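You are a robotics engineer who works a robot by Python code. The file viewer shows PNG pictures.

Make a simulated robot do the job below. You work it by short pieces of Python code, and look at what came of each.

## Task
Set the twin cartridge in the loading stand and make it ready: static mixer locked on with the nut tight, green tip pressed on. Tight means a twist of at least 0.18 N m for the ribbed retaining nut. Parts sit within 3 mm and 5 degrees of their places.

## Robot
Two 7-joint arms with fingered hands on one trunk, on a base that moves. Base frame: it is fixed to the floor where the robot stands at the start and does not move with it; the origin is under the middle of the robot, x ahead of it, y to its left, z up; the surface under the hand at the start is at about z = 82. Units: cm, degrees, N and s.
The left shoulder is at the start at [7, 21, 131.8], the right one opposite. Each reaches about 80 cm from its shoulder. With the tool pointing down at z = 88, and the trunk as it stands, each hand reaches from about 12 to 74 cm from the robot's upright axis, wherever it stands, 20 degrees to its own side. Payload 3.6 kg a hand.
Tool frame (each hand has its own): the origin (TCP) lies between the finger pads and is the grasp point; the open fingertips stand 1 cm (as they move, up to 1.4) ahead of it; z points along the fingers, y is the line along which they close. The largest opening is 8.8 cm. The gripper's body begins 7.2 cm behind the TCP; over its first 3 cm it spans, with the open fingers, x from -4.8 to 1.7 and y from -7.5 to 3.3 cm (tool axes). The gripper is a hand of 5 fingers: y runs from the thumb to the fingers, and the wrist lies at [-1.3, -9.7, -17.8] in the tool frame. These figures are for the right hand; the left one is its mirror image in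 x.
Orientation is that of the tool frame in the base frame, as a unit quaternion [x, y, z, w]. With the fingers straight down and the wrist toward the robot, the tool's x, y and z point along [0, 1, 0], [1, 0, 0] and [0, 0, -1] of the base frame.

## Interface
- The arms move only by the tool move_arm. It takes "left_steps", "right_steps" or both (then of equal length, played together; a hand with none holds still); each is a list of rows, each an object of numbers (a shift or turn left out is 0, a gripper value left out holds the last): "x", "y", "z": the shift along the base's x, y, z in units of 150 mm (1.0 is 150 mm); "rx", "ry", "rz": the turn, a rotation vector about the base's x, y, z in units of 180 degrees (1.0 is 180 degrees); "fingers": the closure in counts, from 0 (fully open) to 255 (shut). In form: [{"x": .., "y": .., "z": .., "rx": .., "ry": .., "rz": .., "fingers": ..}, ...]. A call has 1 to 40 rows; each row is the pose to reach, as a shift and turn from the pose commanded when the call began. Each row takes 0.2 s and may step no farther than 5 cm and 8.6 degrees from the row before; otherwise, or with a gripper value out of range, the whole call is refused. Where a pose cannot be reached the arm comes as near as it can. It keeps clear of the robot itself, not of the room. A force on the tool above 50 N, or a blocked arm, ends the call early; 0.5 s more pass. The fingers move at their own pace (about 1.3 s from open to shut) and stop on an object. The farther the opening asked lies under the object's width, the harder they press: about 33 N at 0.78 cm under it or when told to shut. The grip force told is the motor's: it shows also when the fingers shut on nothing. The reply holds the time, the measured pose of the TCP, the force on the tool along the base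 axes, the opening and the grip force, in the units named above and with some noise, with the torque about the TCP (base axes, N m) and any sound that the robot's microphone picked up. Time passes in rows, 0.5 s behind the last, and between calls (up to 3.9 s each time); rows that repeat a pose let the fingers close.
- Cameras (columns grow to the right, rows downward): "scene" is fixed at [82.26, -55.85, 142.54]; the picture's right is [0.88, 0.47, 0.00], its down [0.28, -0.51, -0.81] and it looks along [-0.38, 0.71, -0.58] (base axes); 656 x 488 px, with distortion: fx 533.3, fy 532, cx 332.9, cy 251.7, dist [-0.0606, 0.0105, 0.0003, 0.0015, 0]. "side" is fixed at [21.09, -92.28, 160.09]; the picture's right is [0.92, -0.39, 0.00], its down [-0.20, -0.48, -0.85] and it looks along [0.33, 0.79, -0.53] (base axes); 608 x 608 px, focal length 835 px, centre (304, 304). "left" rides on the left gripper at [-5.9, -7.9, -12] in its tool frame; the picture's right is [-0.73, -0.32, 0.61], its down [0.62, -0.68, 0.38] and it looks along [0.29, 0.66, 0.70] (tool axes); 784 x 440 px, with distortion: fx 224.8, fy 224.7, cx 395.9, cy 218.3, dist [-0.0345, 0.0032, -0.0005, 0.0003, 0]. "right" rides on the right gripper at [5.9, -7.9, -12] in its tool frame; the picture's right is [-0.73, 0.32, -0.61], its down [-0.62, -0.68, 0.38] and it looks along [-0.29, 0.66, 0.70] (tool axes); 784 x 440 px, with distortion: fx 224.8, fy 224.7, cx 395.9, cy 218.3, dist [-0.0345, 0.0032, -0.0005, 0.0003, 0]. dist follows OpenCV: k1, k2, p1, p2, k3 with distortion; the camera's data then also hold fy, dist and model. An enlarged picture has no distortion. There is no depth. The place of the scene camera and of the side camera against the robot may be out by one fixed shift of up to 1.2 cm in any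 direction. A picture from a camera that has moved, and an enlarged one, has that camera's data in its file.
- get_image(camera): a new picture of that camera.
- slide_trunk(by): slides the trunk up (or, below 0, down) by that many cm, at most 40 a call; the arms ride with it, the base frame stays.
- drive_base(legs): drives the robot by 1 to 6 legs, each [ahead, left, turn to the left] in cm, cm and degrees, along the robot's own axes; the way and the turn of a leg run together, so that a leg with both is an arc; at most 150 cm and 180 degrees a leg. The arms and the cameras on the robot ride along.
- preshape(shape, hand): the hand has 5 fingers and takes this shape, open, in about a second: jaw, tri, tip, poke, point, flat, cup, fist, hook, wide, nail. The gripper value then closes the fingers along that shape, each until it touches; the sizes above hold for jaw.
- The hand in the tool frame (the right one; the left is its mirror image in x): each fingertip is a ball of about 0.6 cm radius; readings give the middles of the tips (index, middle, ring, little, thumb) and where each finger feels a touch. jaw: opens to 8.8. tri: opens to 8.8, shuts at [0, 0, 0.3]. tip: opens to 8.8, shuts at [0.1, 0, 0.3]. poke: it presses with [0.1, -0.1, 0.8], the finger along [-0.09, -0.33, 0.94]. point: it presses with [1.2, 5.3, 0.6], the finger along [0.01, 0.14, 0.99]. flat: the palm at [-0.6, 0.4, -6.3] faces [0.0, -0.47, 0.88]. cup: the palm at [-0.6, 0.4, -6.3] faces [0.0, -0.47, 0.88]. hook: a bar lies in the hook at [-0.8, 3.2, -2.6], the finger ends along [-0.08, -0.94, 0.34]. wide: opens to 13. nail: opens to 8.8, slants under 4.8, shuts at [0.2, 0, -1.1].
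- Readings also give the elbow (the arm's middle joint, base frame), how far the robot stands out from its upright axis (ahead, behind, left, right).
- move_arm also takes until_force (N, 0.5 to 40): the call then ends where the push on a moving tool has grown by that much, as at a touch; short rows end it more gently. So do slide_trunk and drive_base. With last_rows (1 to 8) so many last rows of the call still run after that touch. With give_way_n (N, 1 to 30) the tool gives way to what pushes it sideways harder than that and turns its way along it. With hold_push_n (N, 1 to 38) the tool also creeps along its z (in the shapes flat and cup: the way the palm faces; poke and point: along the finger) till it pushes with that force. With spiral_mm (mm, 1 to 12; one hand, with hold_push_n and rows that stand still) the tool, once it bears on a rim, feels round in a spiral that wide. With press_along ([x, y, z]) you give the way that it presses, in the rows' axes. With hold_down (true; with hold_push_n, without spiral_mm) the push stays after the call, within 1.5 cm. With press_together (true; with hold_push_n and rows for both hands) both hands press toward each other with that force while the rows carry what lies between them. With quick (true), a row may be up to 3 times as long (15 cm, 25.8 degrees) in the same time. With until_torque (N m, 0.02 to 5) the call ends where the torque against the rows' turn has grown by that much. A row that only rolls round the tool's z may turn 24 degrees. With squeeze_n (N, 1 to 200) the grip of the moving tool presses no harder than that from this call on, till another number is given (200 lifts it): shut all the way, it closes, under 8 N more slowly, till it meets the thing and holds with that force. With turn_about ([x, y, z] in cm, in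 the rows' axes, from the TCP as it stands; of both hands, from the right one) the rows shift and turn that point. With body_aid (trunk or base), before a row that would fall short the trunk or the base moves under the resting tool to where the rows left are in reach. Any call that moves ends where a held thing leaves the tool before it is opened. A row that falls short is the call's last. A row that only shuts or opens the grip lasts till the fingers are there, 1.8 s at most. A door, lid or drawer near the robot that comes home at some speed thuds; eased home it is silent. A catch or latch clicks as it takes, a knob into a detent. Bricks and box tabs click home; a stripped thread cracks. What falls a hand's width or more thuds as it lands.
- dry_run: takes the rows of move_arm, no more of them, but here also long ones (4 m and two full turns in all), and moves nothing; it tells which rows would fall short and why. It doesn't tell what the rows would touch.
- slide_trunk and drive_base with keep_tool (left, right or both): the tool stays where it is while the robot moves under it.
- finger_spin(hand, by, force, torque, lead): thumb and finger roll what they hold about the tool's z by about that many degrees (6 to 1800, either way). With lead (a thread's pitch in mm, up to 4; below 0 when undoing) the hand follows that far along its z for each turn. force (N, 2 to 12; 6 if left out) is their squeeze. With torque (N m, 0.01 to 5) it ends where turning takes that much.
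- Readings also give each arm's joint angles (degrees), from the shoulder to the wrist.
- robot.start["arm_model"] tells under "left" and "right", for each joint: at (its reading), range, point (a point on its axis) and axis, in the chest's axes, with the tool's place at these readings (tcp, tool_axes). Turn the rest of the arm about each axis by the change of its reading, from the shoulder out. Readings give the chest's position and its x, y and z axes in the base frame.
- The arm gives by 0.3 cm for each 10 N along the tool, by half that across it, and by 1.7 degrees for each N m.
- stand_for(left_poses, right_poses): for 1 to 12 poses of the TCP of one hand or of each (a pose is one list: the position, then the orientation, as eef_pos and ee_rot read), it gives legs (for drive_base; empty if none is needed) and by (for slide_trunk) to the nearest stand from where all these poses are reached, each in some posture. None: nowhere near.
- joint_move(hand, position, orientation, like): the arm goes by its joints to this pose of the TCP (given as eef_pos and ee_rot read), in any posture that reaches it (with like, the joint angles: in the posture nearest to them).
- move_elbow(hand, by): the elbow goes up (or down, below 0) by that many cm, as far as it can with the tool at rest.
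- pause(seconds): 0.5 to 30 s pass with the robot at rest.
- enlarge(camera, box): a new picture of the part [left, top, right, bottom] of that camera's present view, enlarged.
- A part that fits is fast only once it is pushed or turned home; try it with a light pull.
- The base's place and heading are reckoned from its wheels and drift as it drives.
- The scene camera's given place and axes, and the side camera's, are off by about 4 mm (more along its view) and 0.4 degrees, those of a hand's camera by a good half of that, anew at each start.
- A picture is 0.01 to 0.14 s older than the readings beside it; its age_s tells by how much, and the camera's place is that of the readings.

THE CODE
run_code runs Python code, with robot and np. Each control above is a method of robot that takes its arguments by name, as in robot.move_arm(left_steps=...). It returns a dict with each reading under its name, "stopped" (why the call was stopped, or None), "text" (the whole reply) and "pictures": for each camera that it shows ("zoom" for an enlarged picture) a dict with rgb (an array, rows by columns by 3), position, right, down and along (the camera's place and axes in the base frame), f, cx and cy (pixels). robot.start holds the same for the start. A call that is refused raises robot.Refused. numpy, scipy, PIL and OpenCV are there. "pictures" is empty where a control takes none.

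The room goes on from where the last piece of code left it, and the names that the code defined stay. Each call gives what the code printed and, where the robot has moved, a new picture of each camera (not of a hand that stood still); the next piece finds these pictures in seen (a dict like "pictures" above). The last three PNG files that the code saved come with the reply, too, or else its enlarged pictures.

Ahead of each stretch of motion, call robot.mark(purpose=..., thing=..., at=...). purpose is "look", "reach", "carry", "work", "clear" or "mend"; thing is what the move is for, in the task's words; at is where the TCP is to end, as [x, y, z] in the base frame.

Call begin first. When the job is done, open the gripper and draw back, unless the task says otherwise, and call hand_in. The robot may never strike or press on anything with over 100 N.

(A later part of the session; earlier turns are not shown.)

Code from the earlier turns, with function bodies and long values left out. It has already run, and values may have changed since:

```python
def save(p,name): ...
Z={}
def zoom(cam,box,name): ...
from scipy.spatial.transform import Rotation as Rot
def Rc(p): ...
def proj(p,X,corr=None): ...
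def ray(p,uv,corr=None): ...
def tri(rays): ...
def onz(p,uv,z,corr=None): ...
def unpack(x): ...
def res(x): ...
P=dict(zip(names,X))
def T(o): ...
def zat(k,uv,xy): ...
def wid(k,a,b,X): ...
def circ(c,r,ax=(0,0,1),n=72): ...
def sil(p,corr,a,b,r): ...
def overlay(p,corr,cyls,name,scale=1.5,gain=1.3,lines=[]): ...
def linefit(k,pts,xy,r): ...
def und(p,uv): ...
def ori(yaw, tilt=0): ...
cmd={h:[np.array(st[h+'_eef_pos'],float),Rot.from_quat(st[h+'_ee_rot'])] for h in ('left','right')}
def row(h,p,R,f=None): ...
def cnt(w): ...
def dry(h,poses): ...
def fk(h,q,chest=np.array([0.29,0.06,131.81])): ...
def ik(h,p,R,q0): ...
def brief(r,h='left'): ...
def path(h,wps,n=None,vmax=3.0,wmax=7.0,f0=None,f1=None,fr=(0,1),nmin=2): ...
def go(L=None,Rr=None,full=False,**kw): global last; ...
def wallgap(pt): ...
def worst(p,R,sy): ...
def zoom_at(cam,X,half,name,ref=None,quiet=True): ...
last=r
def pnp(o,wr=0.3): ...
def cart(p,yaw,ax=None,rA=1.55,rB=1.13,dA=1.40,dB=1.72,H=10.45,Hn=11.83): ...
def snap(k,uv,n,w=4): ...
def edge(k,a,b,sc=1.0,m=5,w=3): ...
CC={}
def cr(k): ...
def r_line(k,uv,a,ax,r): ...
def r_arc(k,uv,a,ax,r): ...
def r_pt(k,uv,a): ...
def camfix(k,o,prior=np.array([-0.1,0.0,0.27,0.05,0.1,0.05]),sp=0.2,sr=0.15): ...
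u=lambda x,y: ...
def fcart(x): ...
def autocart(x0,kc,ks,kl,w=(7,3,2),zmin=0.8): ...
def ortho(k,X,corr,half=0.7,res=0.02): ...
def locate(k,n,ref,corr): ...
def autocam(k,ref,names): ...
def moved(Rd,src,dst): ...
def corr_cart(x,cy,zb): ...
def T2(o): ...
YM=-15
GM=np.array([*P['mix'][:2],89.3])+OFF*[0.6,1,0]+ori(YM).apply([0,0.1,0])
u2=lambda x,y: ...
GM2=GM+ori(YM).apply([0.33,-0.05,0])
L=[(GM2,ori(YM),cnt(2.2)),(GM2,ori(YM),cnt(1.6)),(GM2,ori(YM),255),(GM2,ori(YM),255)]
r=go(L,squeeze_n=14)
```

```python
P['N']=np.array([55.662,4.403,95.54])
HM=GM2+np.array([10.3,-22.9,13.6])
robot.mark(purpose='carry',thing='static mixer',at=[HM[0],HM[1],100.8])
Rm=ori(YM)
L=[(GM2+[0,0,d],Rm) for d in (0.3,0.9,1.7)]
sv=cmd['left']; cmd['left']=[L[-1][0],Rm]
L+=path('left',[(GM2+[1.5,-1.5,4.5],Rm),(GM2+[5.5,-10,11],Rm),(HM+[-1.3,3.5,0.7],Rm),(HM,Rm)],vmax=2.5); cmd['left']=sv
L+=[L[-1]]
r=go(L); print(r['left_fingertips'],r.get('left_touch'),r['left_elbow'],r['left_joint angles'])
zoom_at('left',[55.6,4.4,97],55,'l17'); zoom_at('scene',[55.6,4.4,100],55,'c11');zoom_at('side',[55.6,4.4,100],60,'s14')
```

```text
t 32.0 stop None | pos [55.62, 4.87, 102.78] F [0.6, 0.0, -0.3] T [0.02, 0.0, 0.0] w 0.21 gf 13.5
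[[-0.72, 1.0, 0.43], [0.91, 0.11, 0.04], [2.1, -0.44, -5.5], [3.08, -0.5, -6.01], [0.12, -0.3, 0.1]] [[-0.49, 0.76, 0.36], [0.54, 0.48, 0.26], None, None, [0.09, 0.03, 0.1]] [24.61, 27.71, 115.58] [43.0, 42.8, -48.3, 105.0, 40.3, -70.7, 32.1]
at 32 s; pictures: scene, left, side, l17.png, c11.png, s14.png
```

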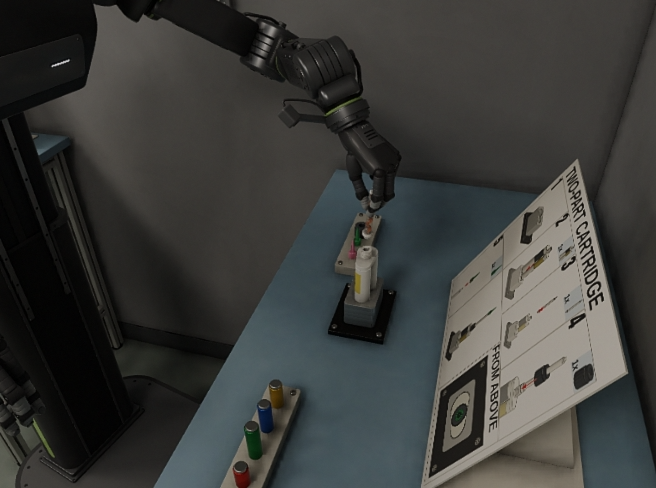

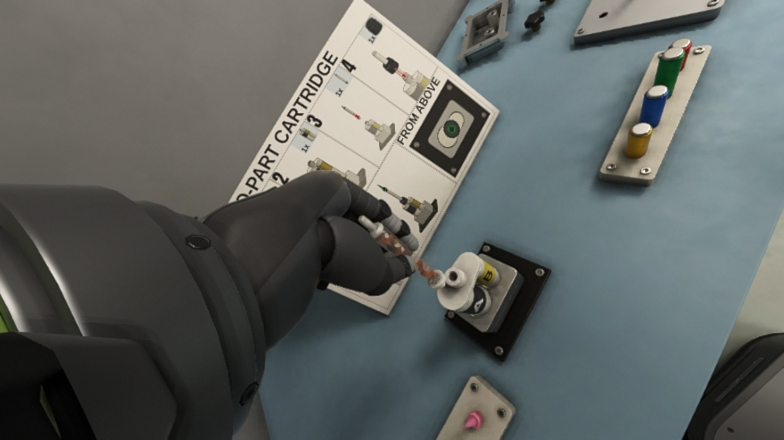

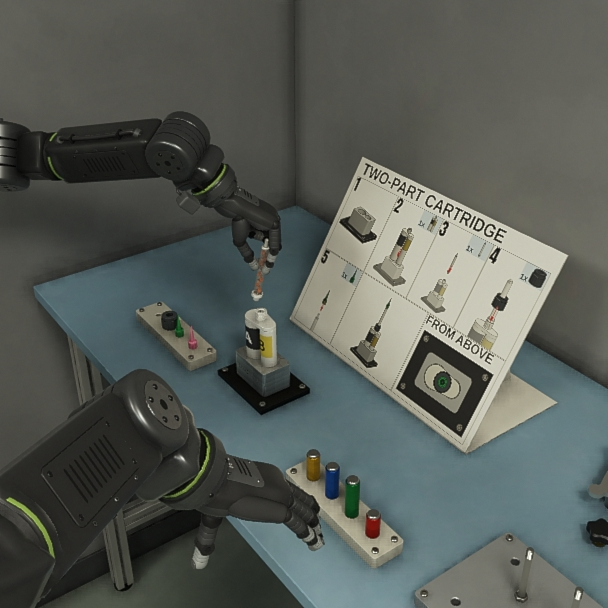

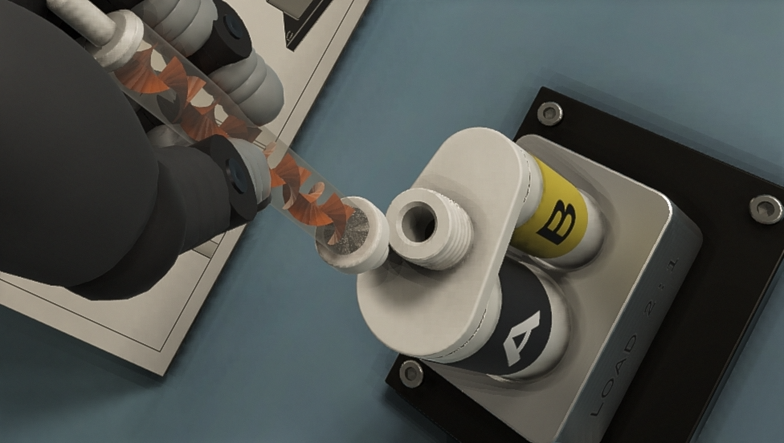

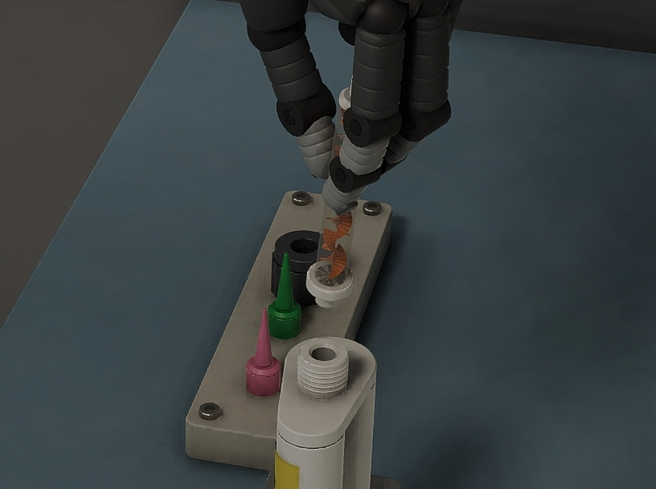

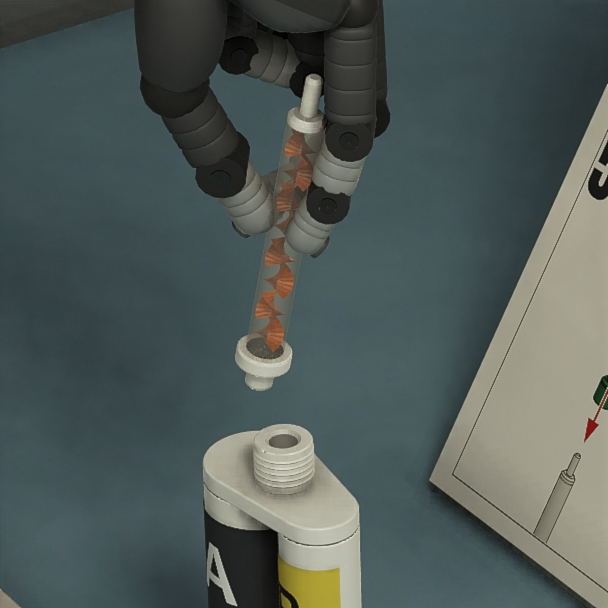

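```python
camfix('l17',{'SFR':(550,113),'SNR':(766,209),'SFL':(411,373),'N':(417,221)})
print('neck',T2({'c11':(322,353),'s14':(283,440),'l17':(417,221)}))
F,e=T2({'s14':(264,351),'c11':(330,276),'l17':(347,232)});print('flange top',F,e)
Sh,e=T2({'s14':(305,117),'l17':(117,37)});print('shoulder',Sh,e)
Sp,e=T2({'s14':(259,383),'c11':(328,301)});print('spigot end',Sp,e)
ax=(Sh-F)/np.linalg.norm(Sh-F);print(ax,np.linalg.norm(Sh-F),np.degrees(np.arccos(ax[2])),(F-Sp)@ax,wid('s14',(245,380),(273,384),Sp))
def mixer(F,ax): return [(F,F+7.9*ax,0.55),(F-0.35*ax,F,0.8),(F+7.9*ax,F+9.2*ax,0.27),(F-1.15*ax,F-0.35*ax,0.39)]
for k in ('c11','s14','l17'): overlay(Z[k],cr(k),mixer(F,ax),'o'+k+'.png',gain=1.2,scale=1.8)
```

```text
l17 [-0.189  0.067  0.275  0.064  0.077  0.099] [-0.9 -0.1  0.3 -0.4 -0.1  0.3  0.4  0.3]
neck (array([55.63 ,  4.393, 95.531]), [array([ 0.7, -0.8]), array([1. , 0.1]), array([1.7, 1. ])])
flange top [55.422  5.212 98.119] [array([ 0.8, -0.5]), array([ 0.1, -0. ]), array([1., 1.])]
shoulder [ 56.367   4.016 105.963] [array([-0.7,  1.2]), array([-2.3, -1. ])]
spigot end [55.294  5.427 96.933] [array([0.1, 0.4]), array([ 0.2, -0.3])]
[ 0.118 -0.15   0.982] 7.990888949260252 10.99598716063084 1.21159631507542 0.81
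at 32 s; pictures: oc11.png, os14.png, ol17.png
```

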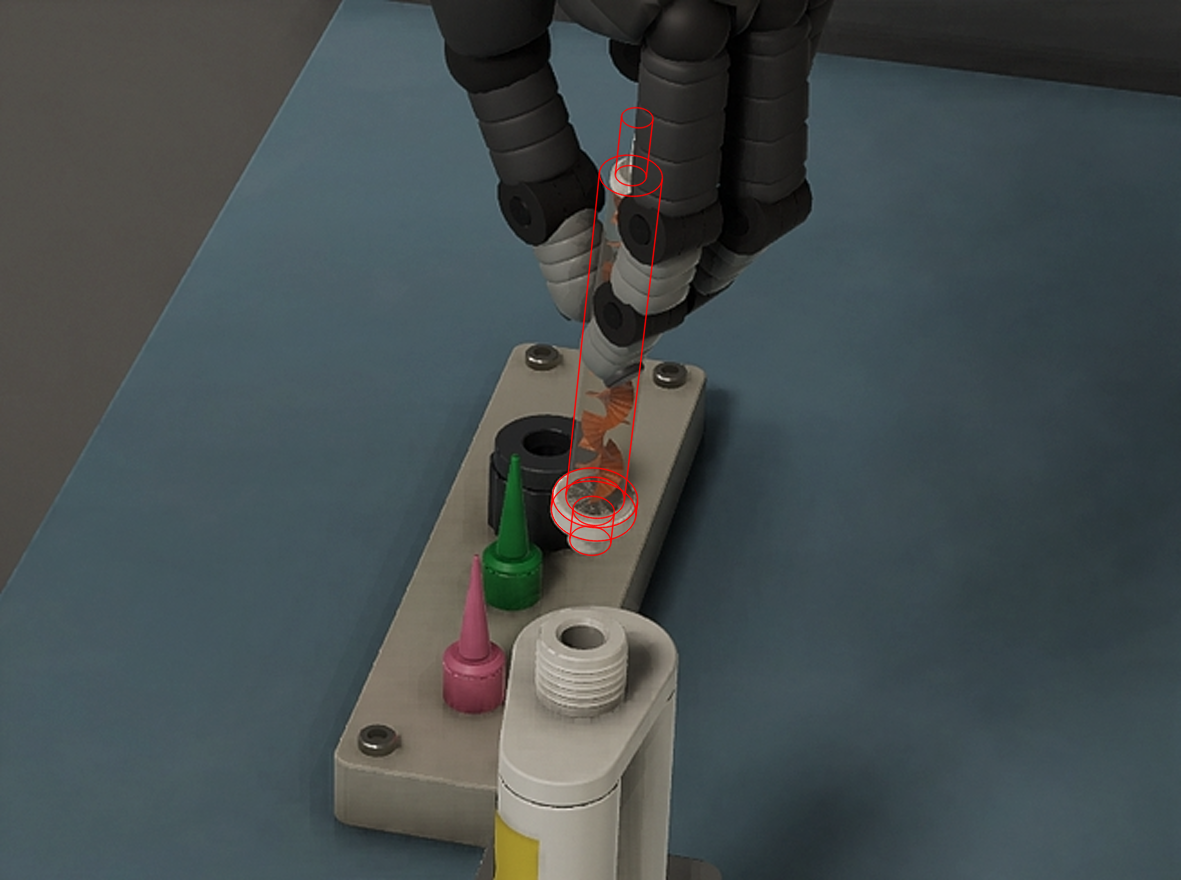

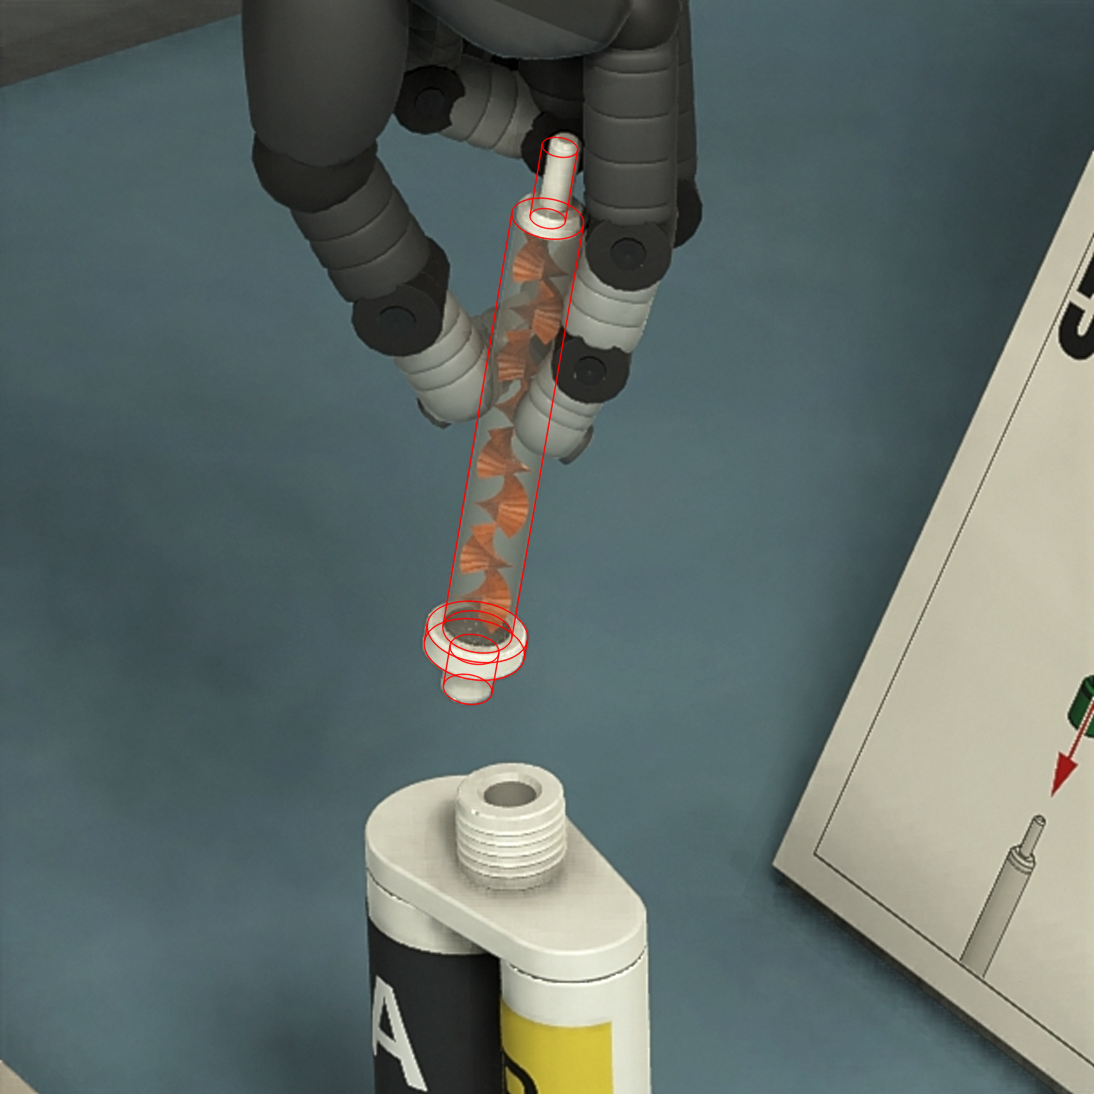

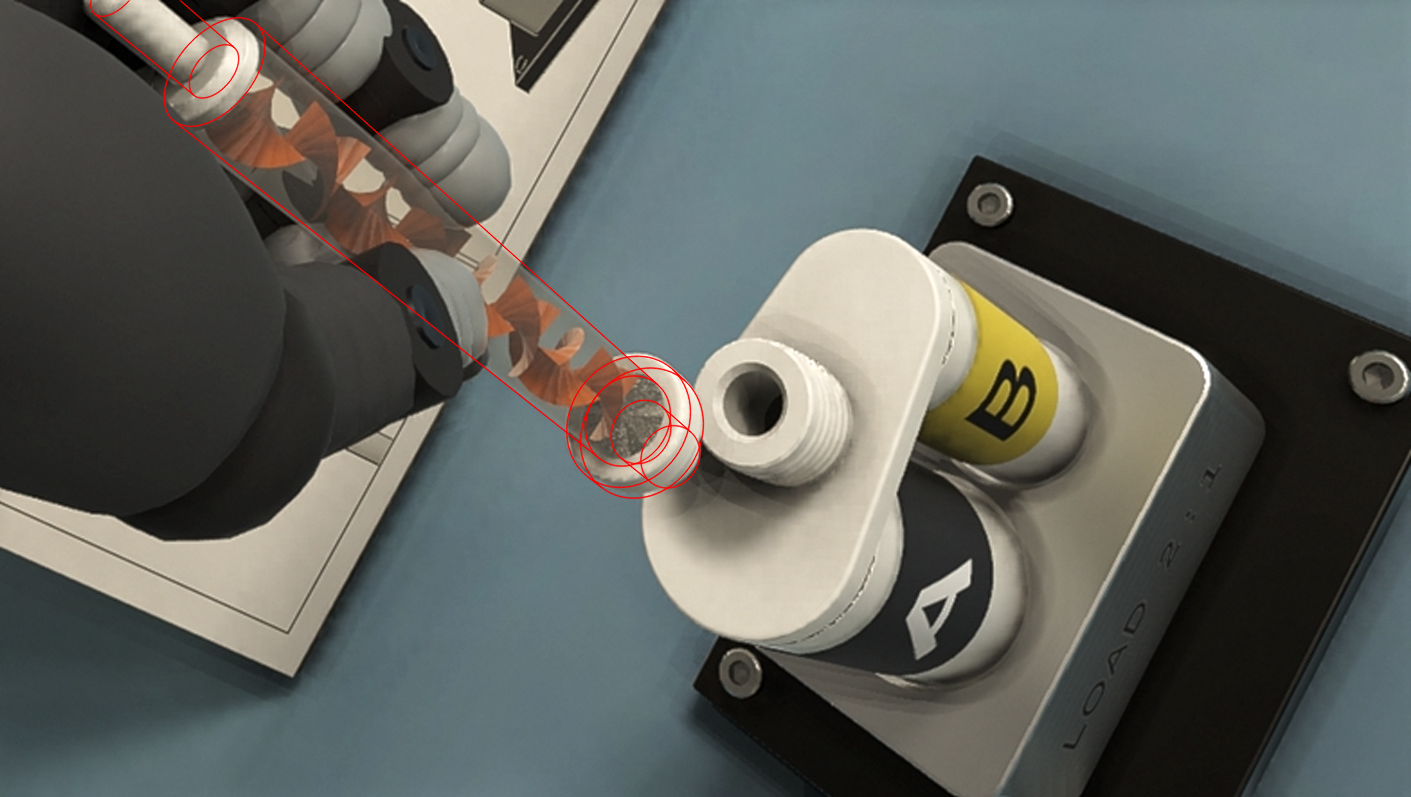

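```python
P['N']=np.array([55.645,4.395,95.535])
def rot_to_z(ax):
    v=np.cross(ax,[0,0,1]); s=np.linalg.norm(v); return Rot.from_rotvec(v/s*np.arcsin(s))
tg=moved(rot_to_z(ax),F-1.2*ax,P['N']+[0,0,0.35])
L=path('left',[tg],n=4); L+=[L[-1]]
r=go(L); print(r['left_fingertips'],r.get('left_touch'),r['left_elbow'],r['left_joint angles'])
zoom_at('left',[55.6,4.4,97.5],60,'l18'); zoom_at('scene',[55.6,4.4,100],55,'c12');zoom_at('side',[55.6,4.4,100],60,'s15')
autocam('l18','l17',['SFR','SNR','SFL'])
F0=P['N']+[0,0,1.55]
for k in ('c12','s15','l18'): overlay(Z[k],cr(k),mixer(F0,np.array([0,0,1.])),'o'+k+'.png',gain=1.2,scale=2)
```

```text
t 33.2 stop None | pos [55.36, 4.83, 101.8] F [0.3, -1.7, -0.5] T [-0.01, -0.01, -0.01] w 0.21 gf 14.0
[[-0.76, 1.05, 0.4], [0.78, 0.1, -0.01], [2.1, -0.44, -5.5], [3.08, -0.5, -6.01], [0.12, -0.3, 0.1]] [[-0.63, 0.89, 0.43], [0.41, 0.47, 0.27], None, None, [-0.07, 0.11, 0.03]] [21.36, 29.2, 114.82] [34.6, 46.9, -44.4, 107.9, 38.6, -56.3, 34.7]
['SFR']
l18 [-0.138  0.101  0.299  0.073  0.059  0.106] [-0.1 -0. ]
at 33 s; pictures: scene, left, side, oc12.png, os15.png, ol18.png
```

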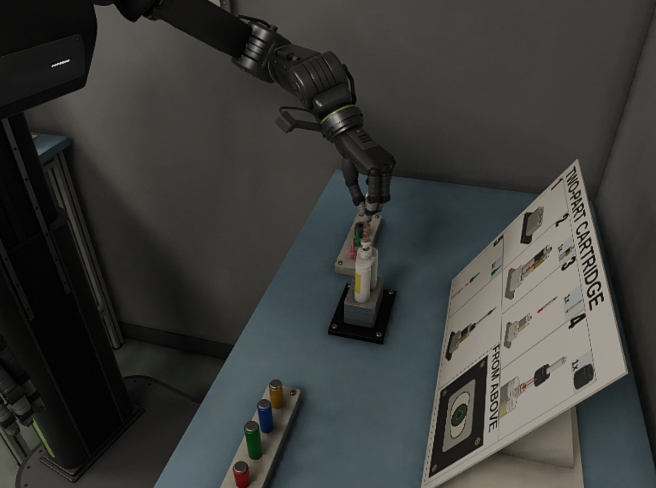

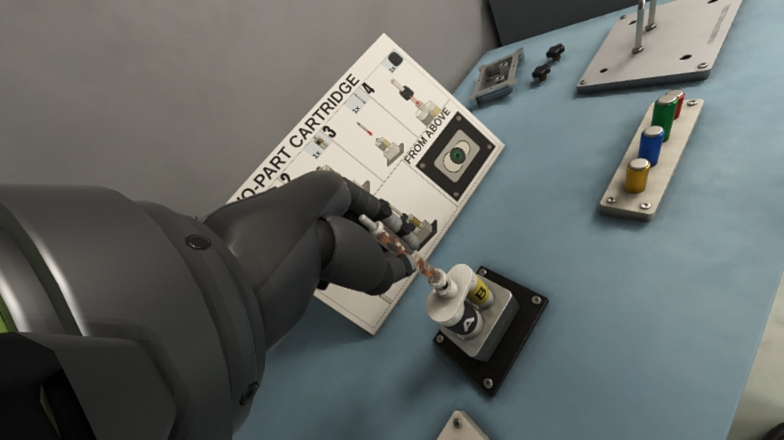

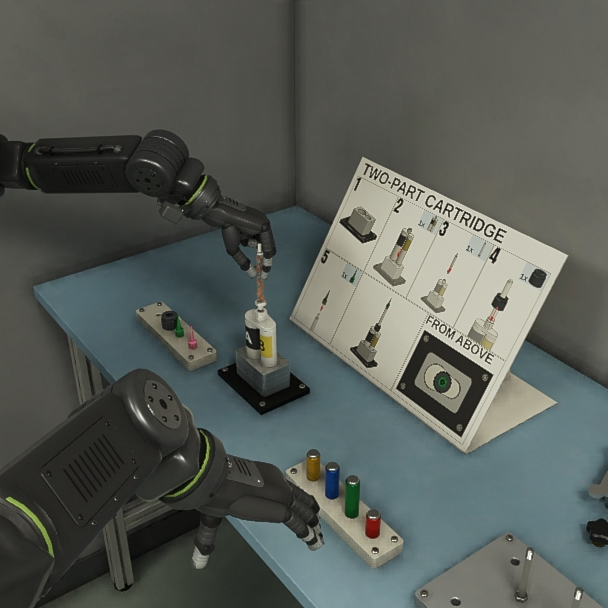

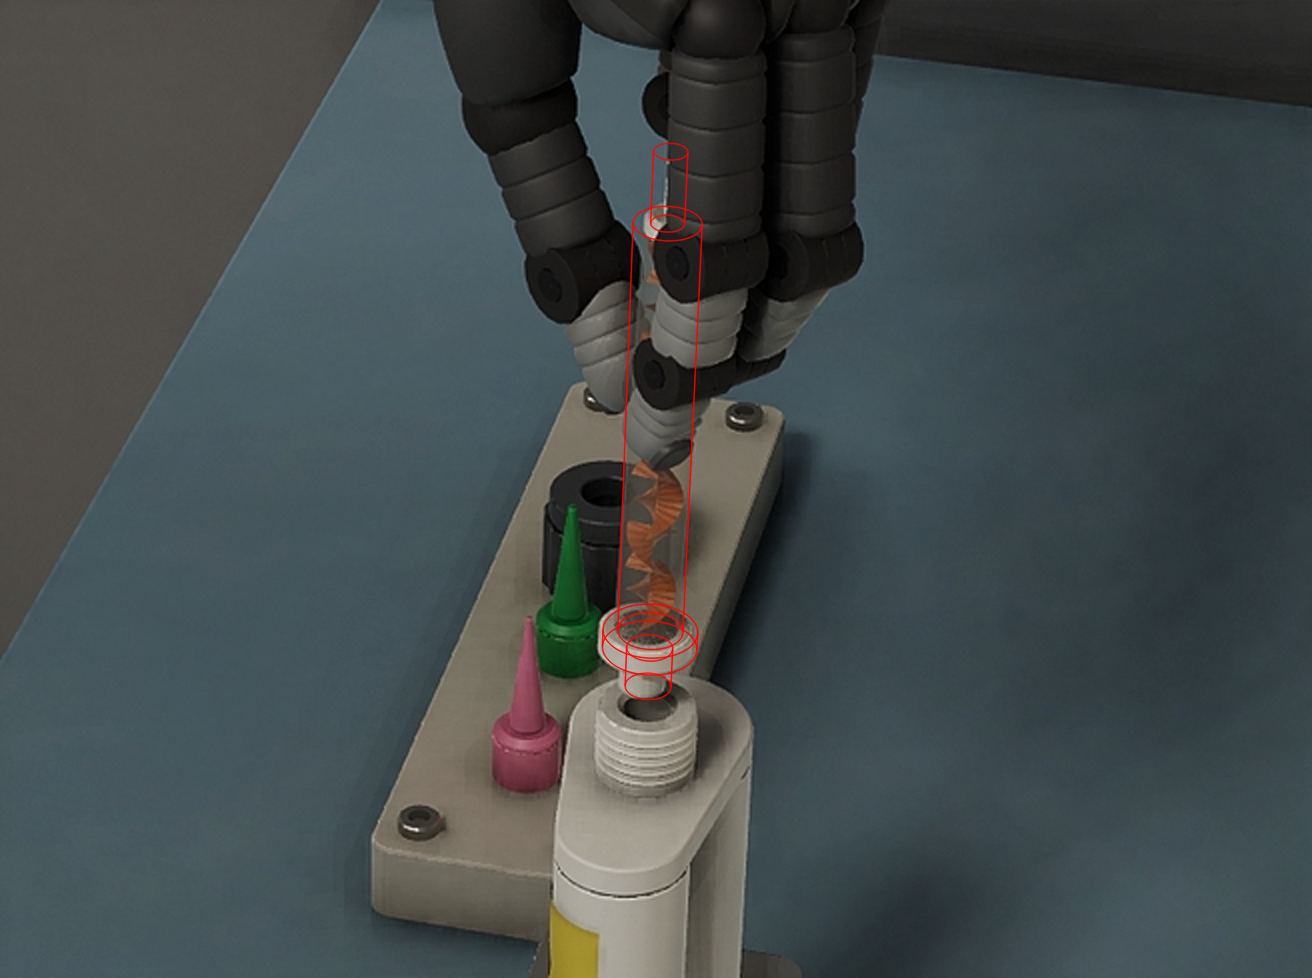

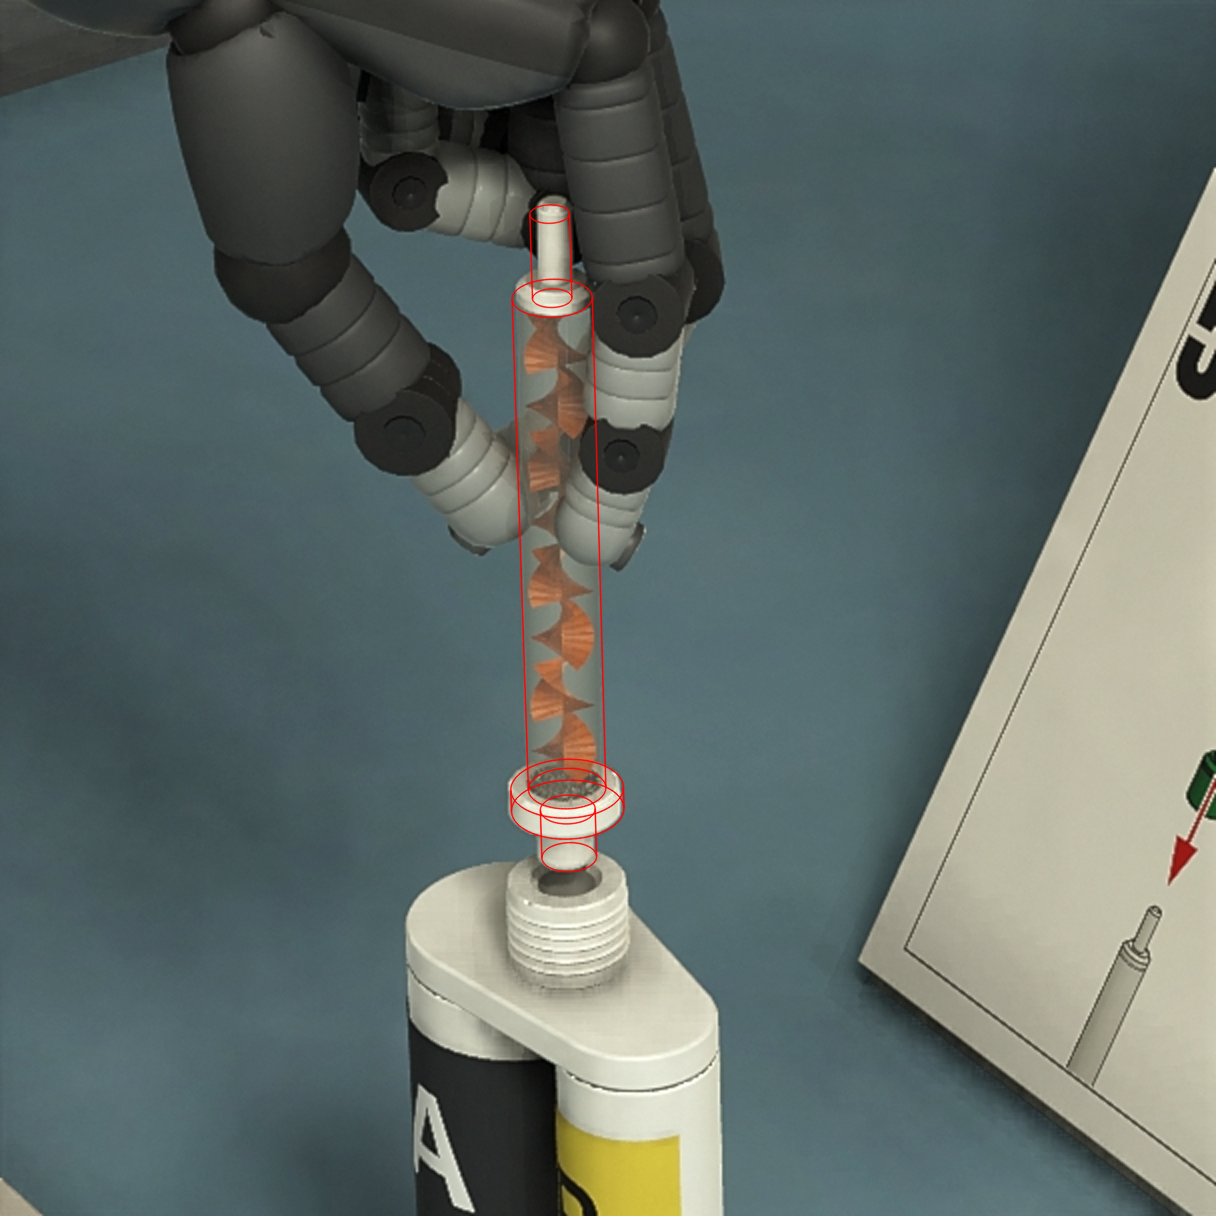

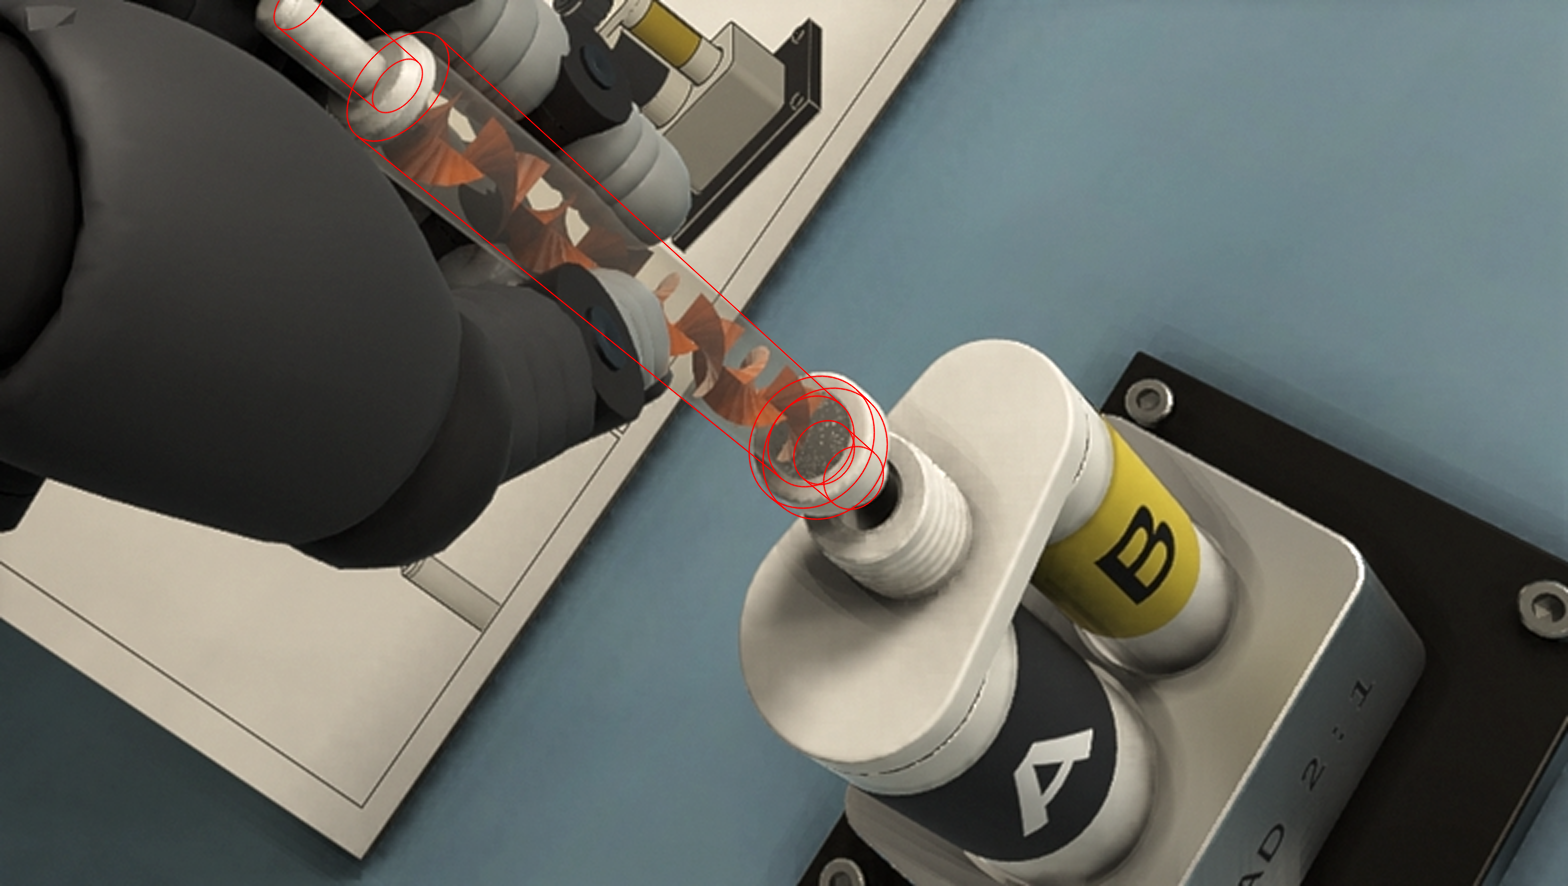

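```python
p,R=cmd['left'][0]+[0.05,0,0],cmd['left'][1]
L=[(p-[0,0,d],R) for d in (0.15,0.3,0.45,0.6,0.8,1.0,1.15,1.3,1.45,1.6,1.75)]
r=go(L,until_force=5); print(r['left_fingertips'],r.get('left_touch')); print(r['text'][-300:])
zoom_at('left',[55.6,4.4,97.5],60,'l19'); zoom_at('scene',[55.6,4.4,99],55,'c13');zoom_at('side',[55.6,4.4,99],60,'s16')
F0=P['N']+[0,0,0.36]
for k in ('c13','s16'): overlay(Z[k],cr(k),mixer(F0,np.array([0,0,1.]))[:3],'o'+k+'.png',gain=1.2,scale=1.6)
save(Z['l19'],'l19.png')
```

```text
t 36.0 stop stopped in row 11 (left hand): the force on the tool changed by as much as was asked; the commanded pose now lies on the row's line, as far along as the tool got | pos [55.51, 4.83, 100.54] F [-1.6, 0.5, 0.1] T [0.05, 0.07, -0.01] w 0.26 gf 14.1
[[-0.73, 0.77, 0.3], [0.9, 0.09, 0.01], [2.1, -0.44, -5.5], [3.08, -0.5, -6.01], [0.04, -0.29, -0.05]] [[-0.61, 0.82, 0.28], [0.43, 0.52, 0.39], None, None, [0.13, 0.08, 0.16]]
chest position: [0.3, -12.78, 131.94]
chest axes: [[1.0, 0.0044, -0.0019], [-0.0044, 1.0, 0.0003], [0.0019, -0.0003, 1.0]]
stops so far: 1
stopped in row 11 (left hand): the force on the tool changed by as much as was asked; the commanded pose now lies on the row's line, as far along as the tool got
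at 36 s; pictures: scene, left, side, oc13.png, os16.png, l19.png
```

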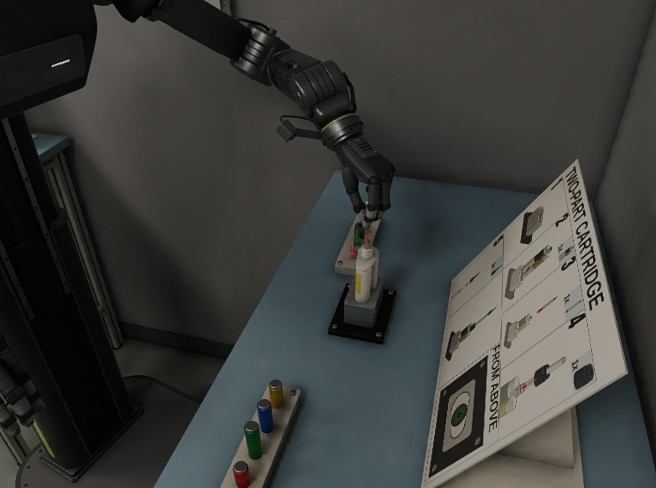

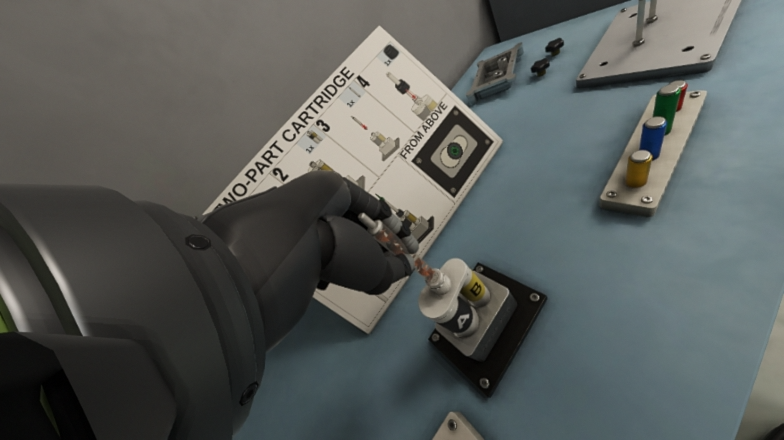

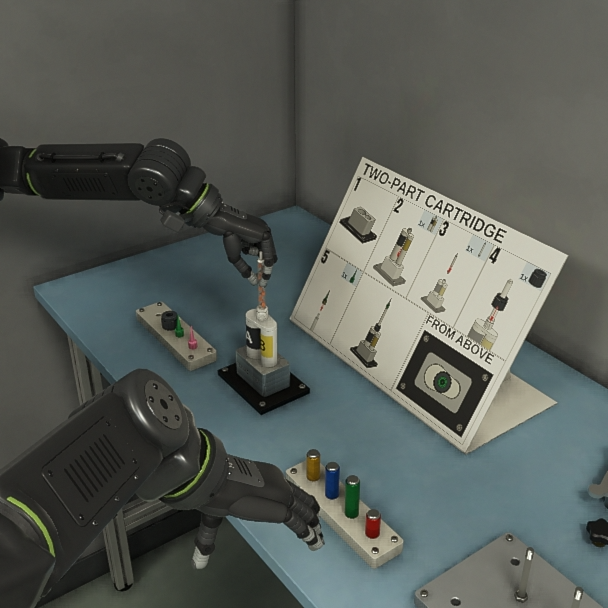

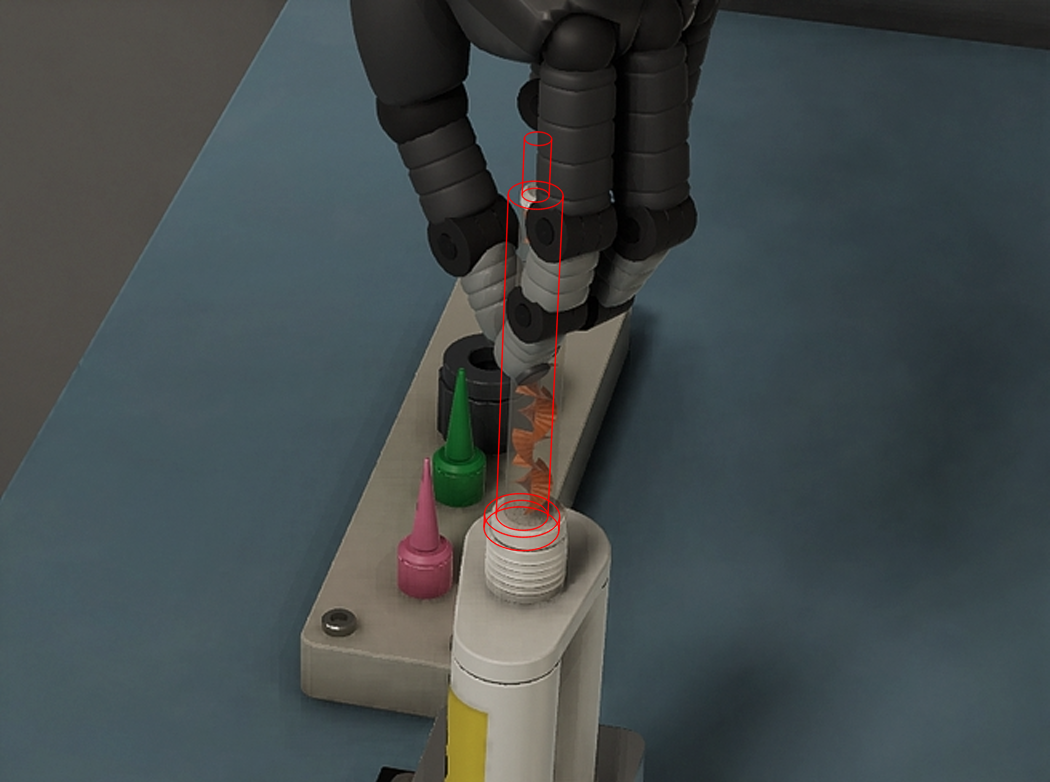

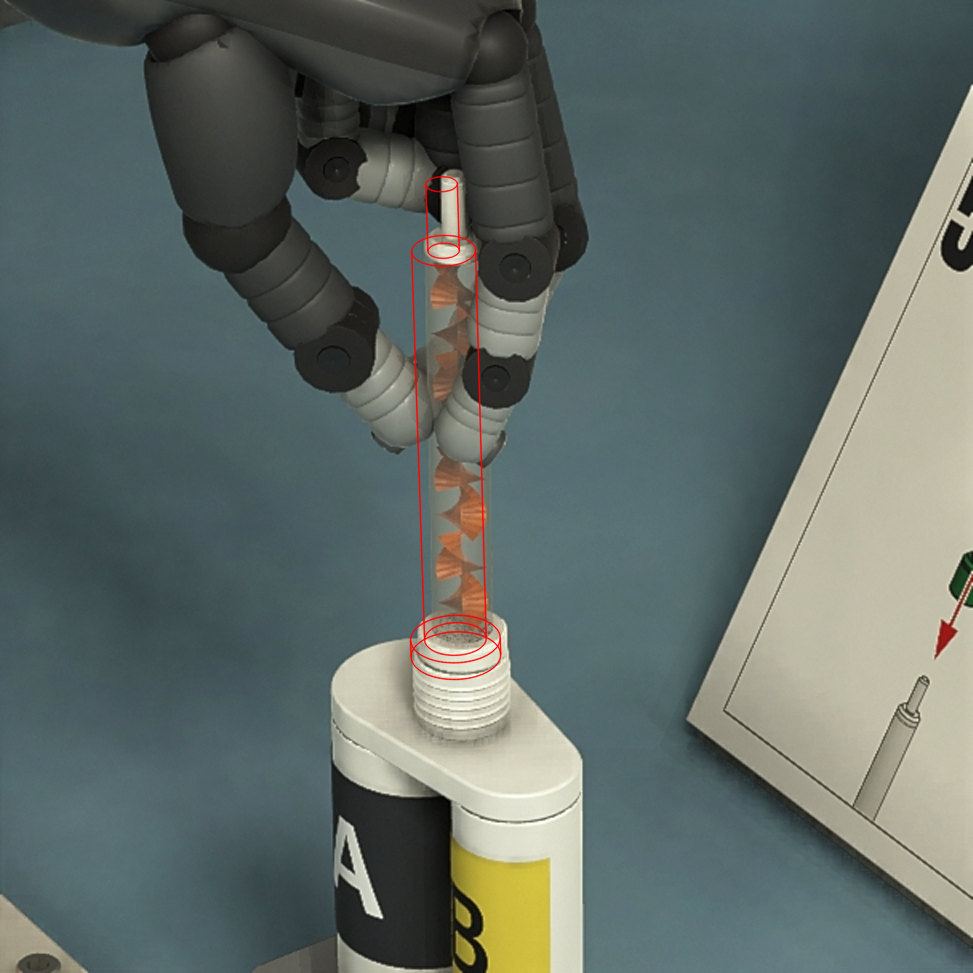

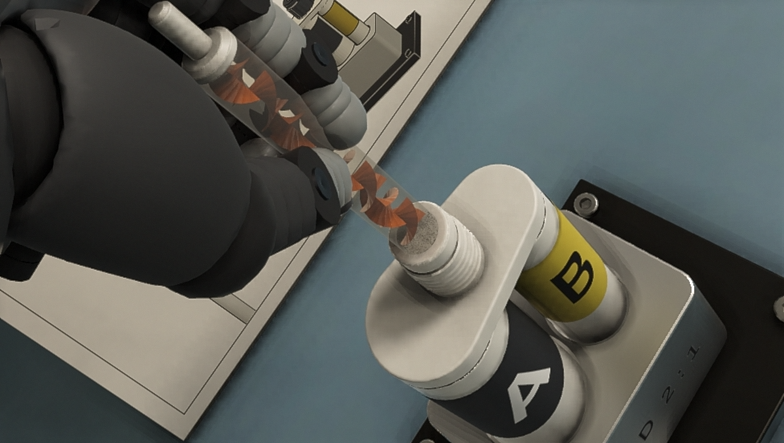

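```python
cmd['left']=[np.array([p[0],p[1],last['left_eef_pos'][2]]),R]; p0=cmd['left'][0].copy()
W1=np.array([52.5,14.5,101.0])
robot.mark(purpose='clear',thing='static mixer',at=list(W1))
L=[(p0,R,cnt(0.9)),(p0,R,cnt(1.6)),(p0,R,cnt(4.6))]
L+=path('left',[(p0+[0.7,3.0,0.6],R),(W1,ori(0,18))],vmax=2.2)
r=go(L); print(r['left_elbow'],r['left_joint angles'])
zoom_at('scene',[55.6,4.4,99.5],50,'c14');zoom_at('side',[55.6,4.4,99.5],55,'s17')
```

```text
t 40.0 stop None | pos [52.42, 14.32, 101.05] F [0.4, 0.0, -0.7] T [0.01, 0.02, 0.01] w 4.44 gf 0.0
[16.36, 33.9, 117.93] [26.2, 60.4, -35.9, 106.5, 55.5, -51.4, 40.1]
at 40 s; pictures: scene, left, side, c14.png, s17.png
```

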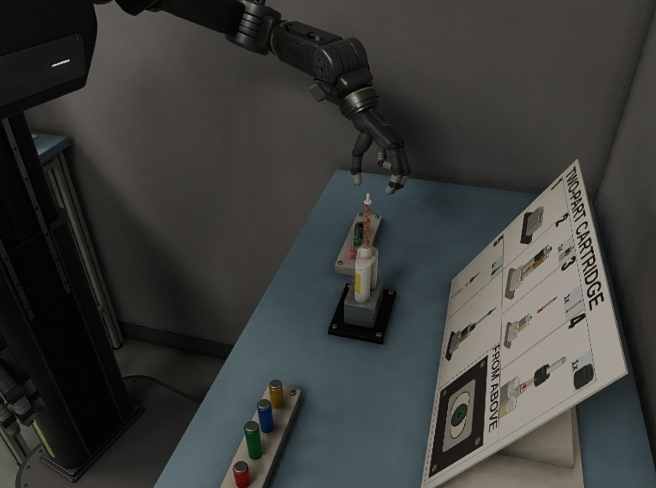

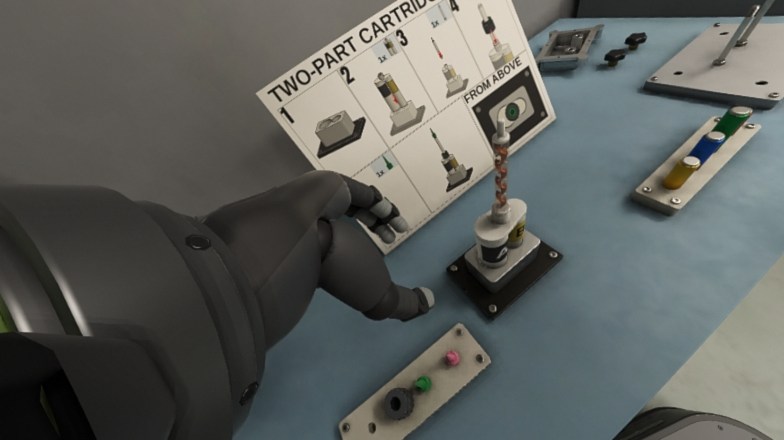

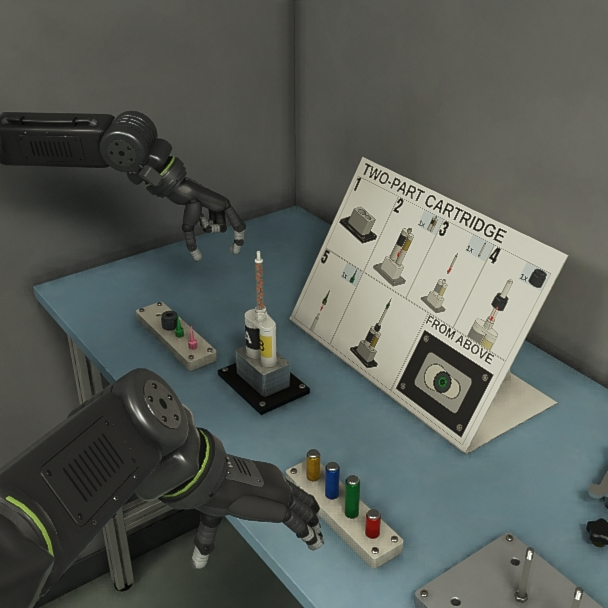

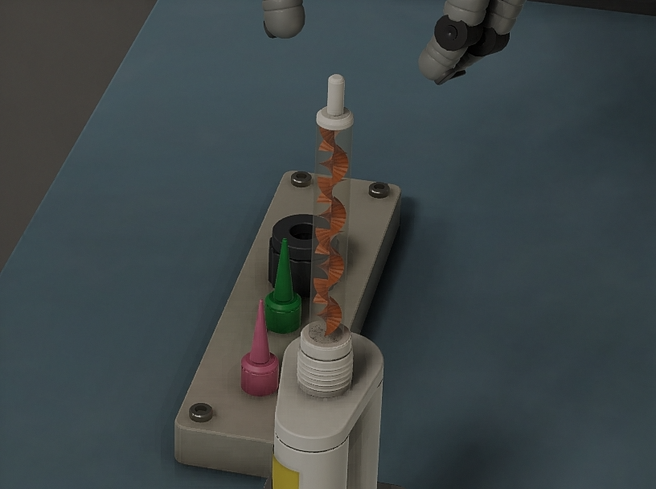

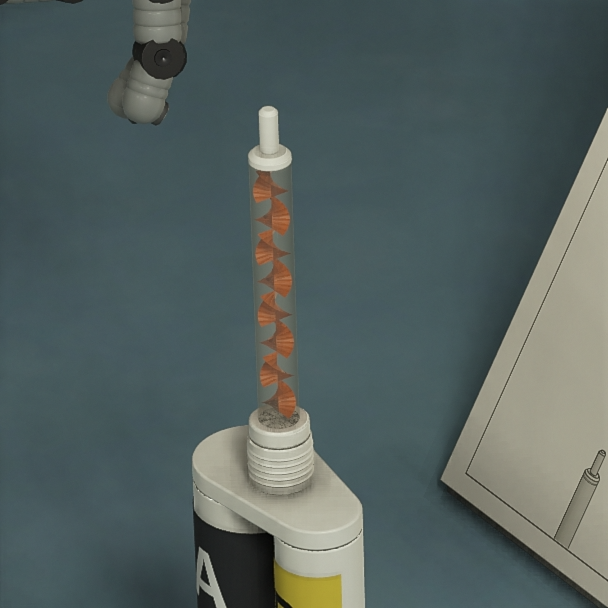

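```python
zoom_at('left',[55.6,4.4,97],80,'l20')
print('top',T2({'c14':(336,77),'s17':(268,109)}),'flange',T2({'c14':(326,333),'s17':(279,419)}))
OFF=np.array([0.23,0.33,-0.1])
TILT=30; YN=13; Rn=ori(YN,TILT)
GN=np.array([*P['nut'][:2],85.25])-Rn.apply([-0.05,0,0.3])+OFF
robot.mark(purpose='reach',thing='ribbed retaining nut',at=list(GN))
r=robot.preshape(shape='tip',hand='left'); print(r['left_fingertips'],r['left_eef_pos'])
L=path('left',[(GN+[0.8,-0.6,6.5],ori(11,28)),(GN+[0,0,2.6],Rn),(GN,Rn)],vmax=2.4,f0=0,f1=cnt(4.6),fr=(0,0.5))
r=go(L); print(r['left_fingertips'],r['left_elbow'],r['left_joint angles'])
zoom_at('left',[46.2,21.5,85.5],70,'l21'); zoom_at('scene',[46.2,23,87],42,'c15');zoom_at('side',[46.2,23,87],52,'s18')
```

```text
top (array([ 55.57 ,   4.524, 105.156]), [array([ 0.3, -1.1]), array([0.3, 1.2])]) flange (array([55.596,  4.514, 96.002]), [array([0.1, 0.2]), array([-0.1, -0.2])])
[[0.01, 4.76, 0.24], [0.7, -0.36, -3.66], [2.14, -0.63, -4.71], [3.1, -0.74, -5.2], [0.01, -5.04, 0.13]] [52.4, 14.33, 101.05]
t 43.7 stop None | pos [46.31, 23.78, 85.28] F [-0.1, -0.3, 0.2] T [-0.02, 0.0, -0.01] w 4.5 gf 0.0
[[0.0, 2.96, 0.41], [0.68, -0.3, -3.83], [2.14, -0.63, -4.71], [3.1, -0.74, -5.2], [0.02, -2.96, 0.16]] [10.86, 34.92, 116.68] [6.5, 63.6, -41.4, 85.2, 82.4, -12.1, 19.7]
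at 44 s; pictures: scene, left, side, l21.png, c15.png, s18.png
```

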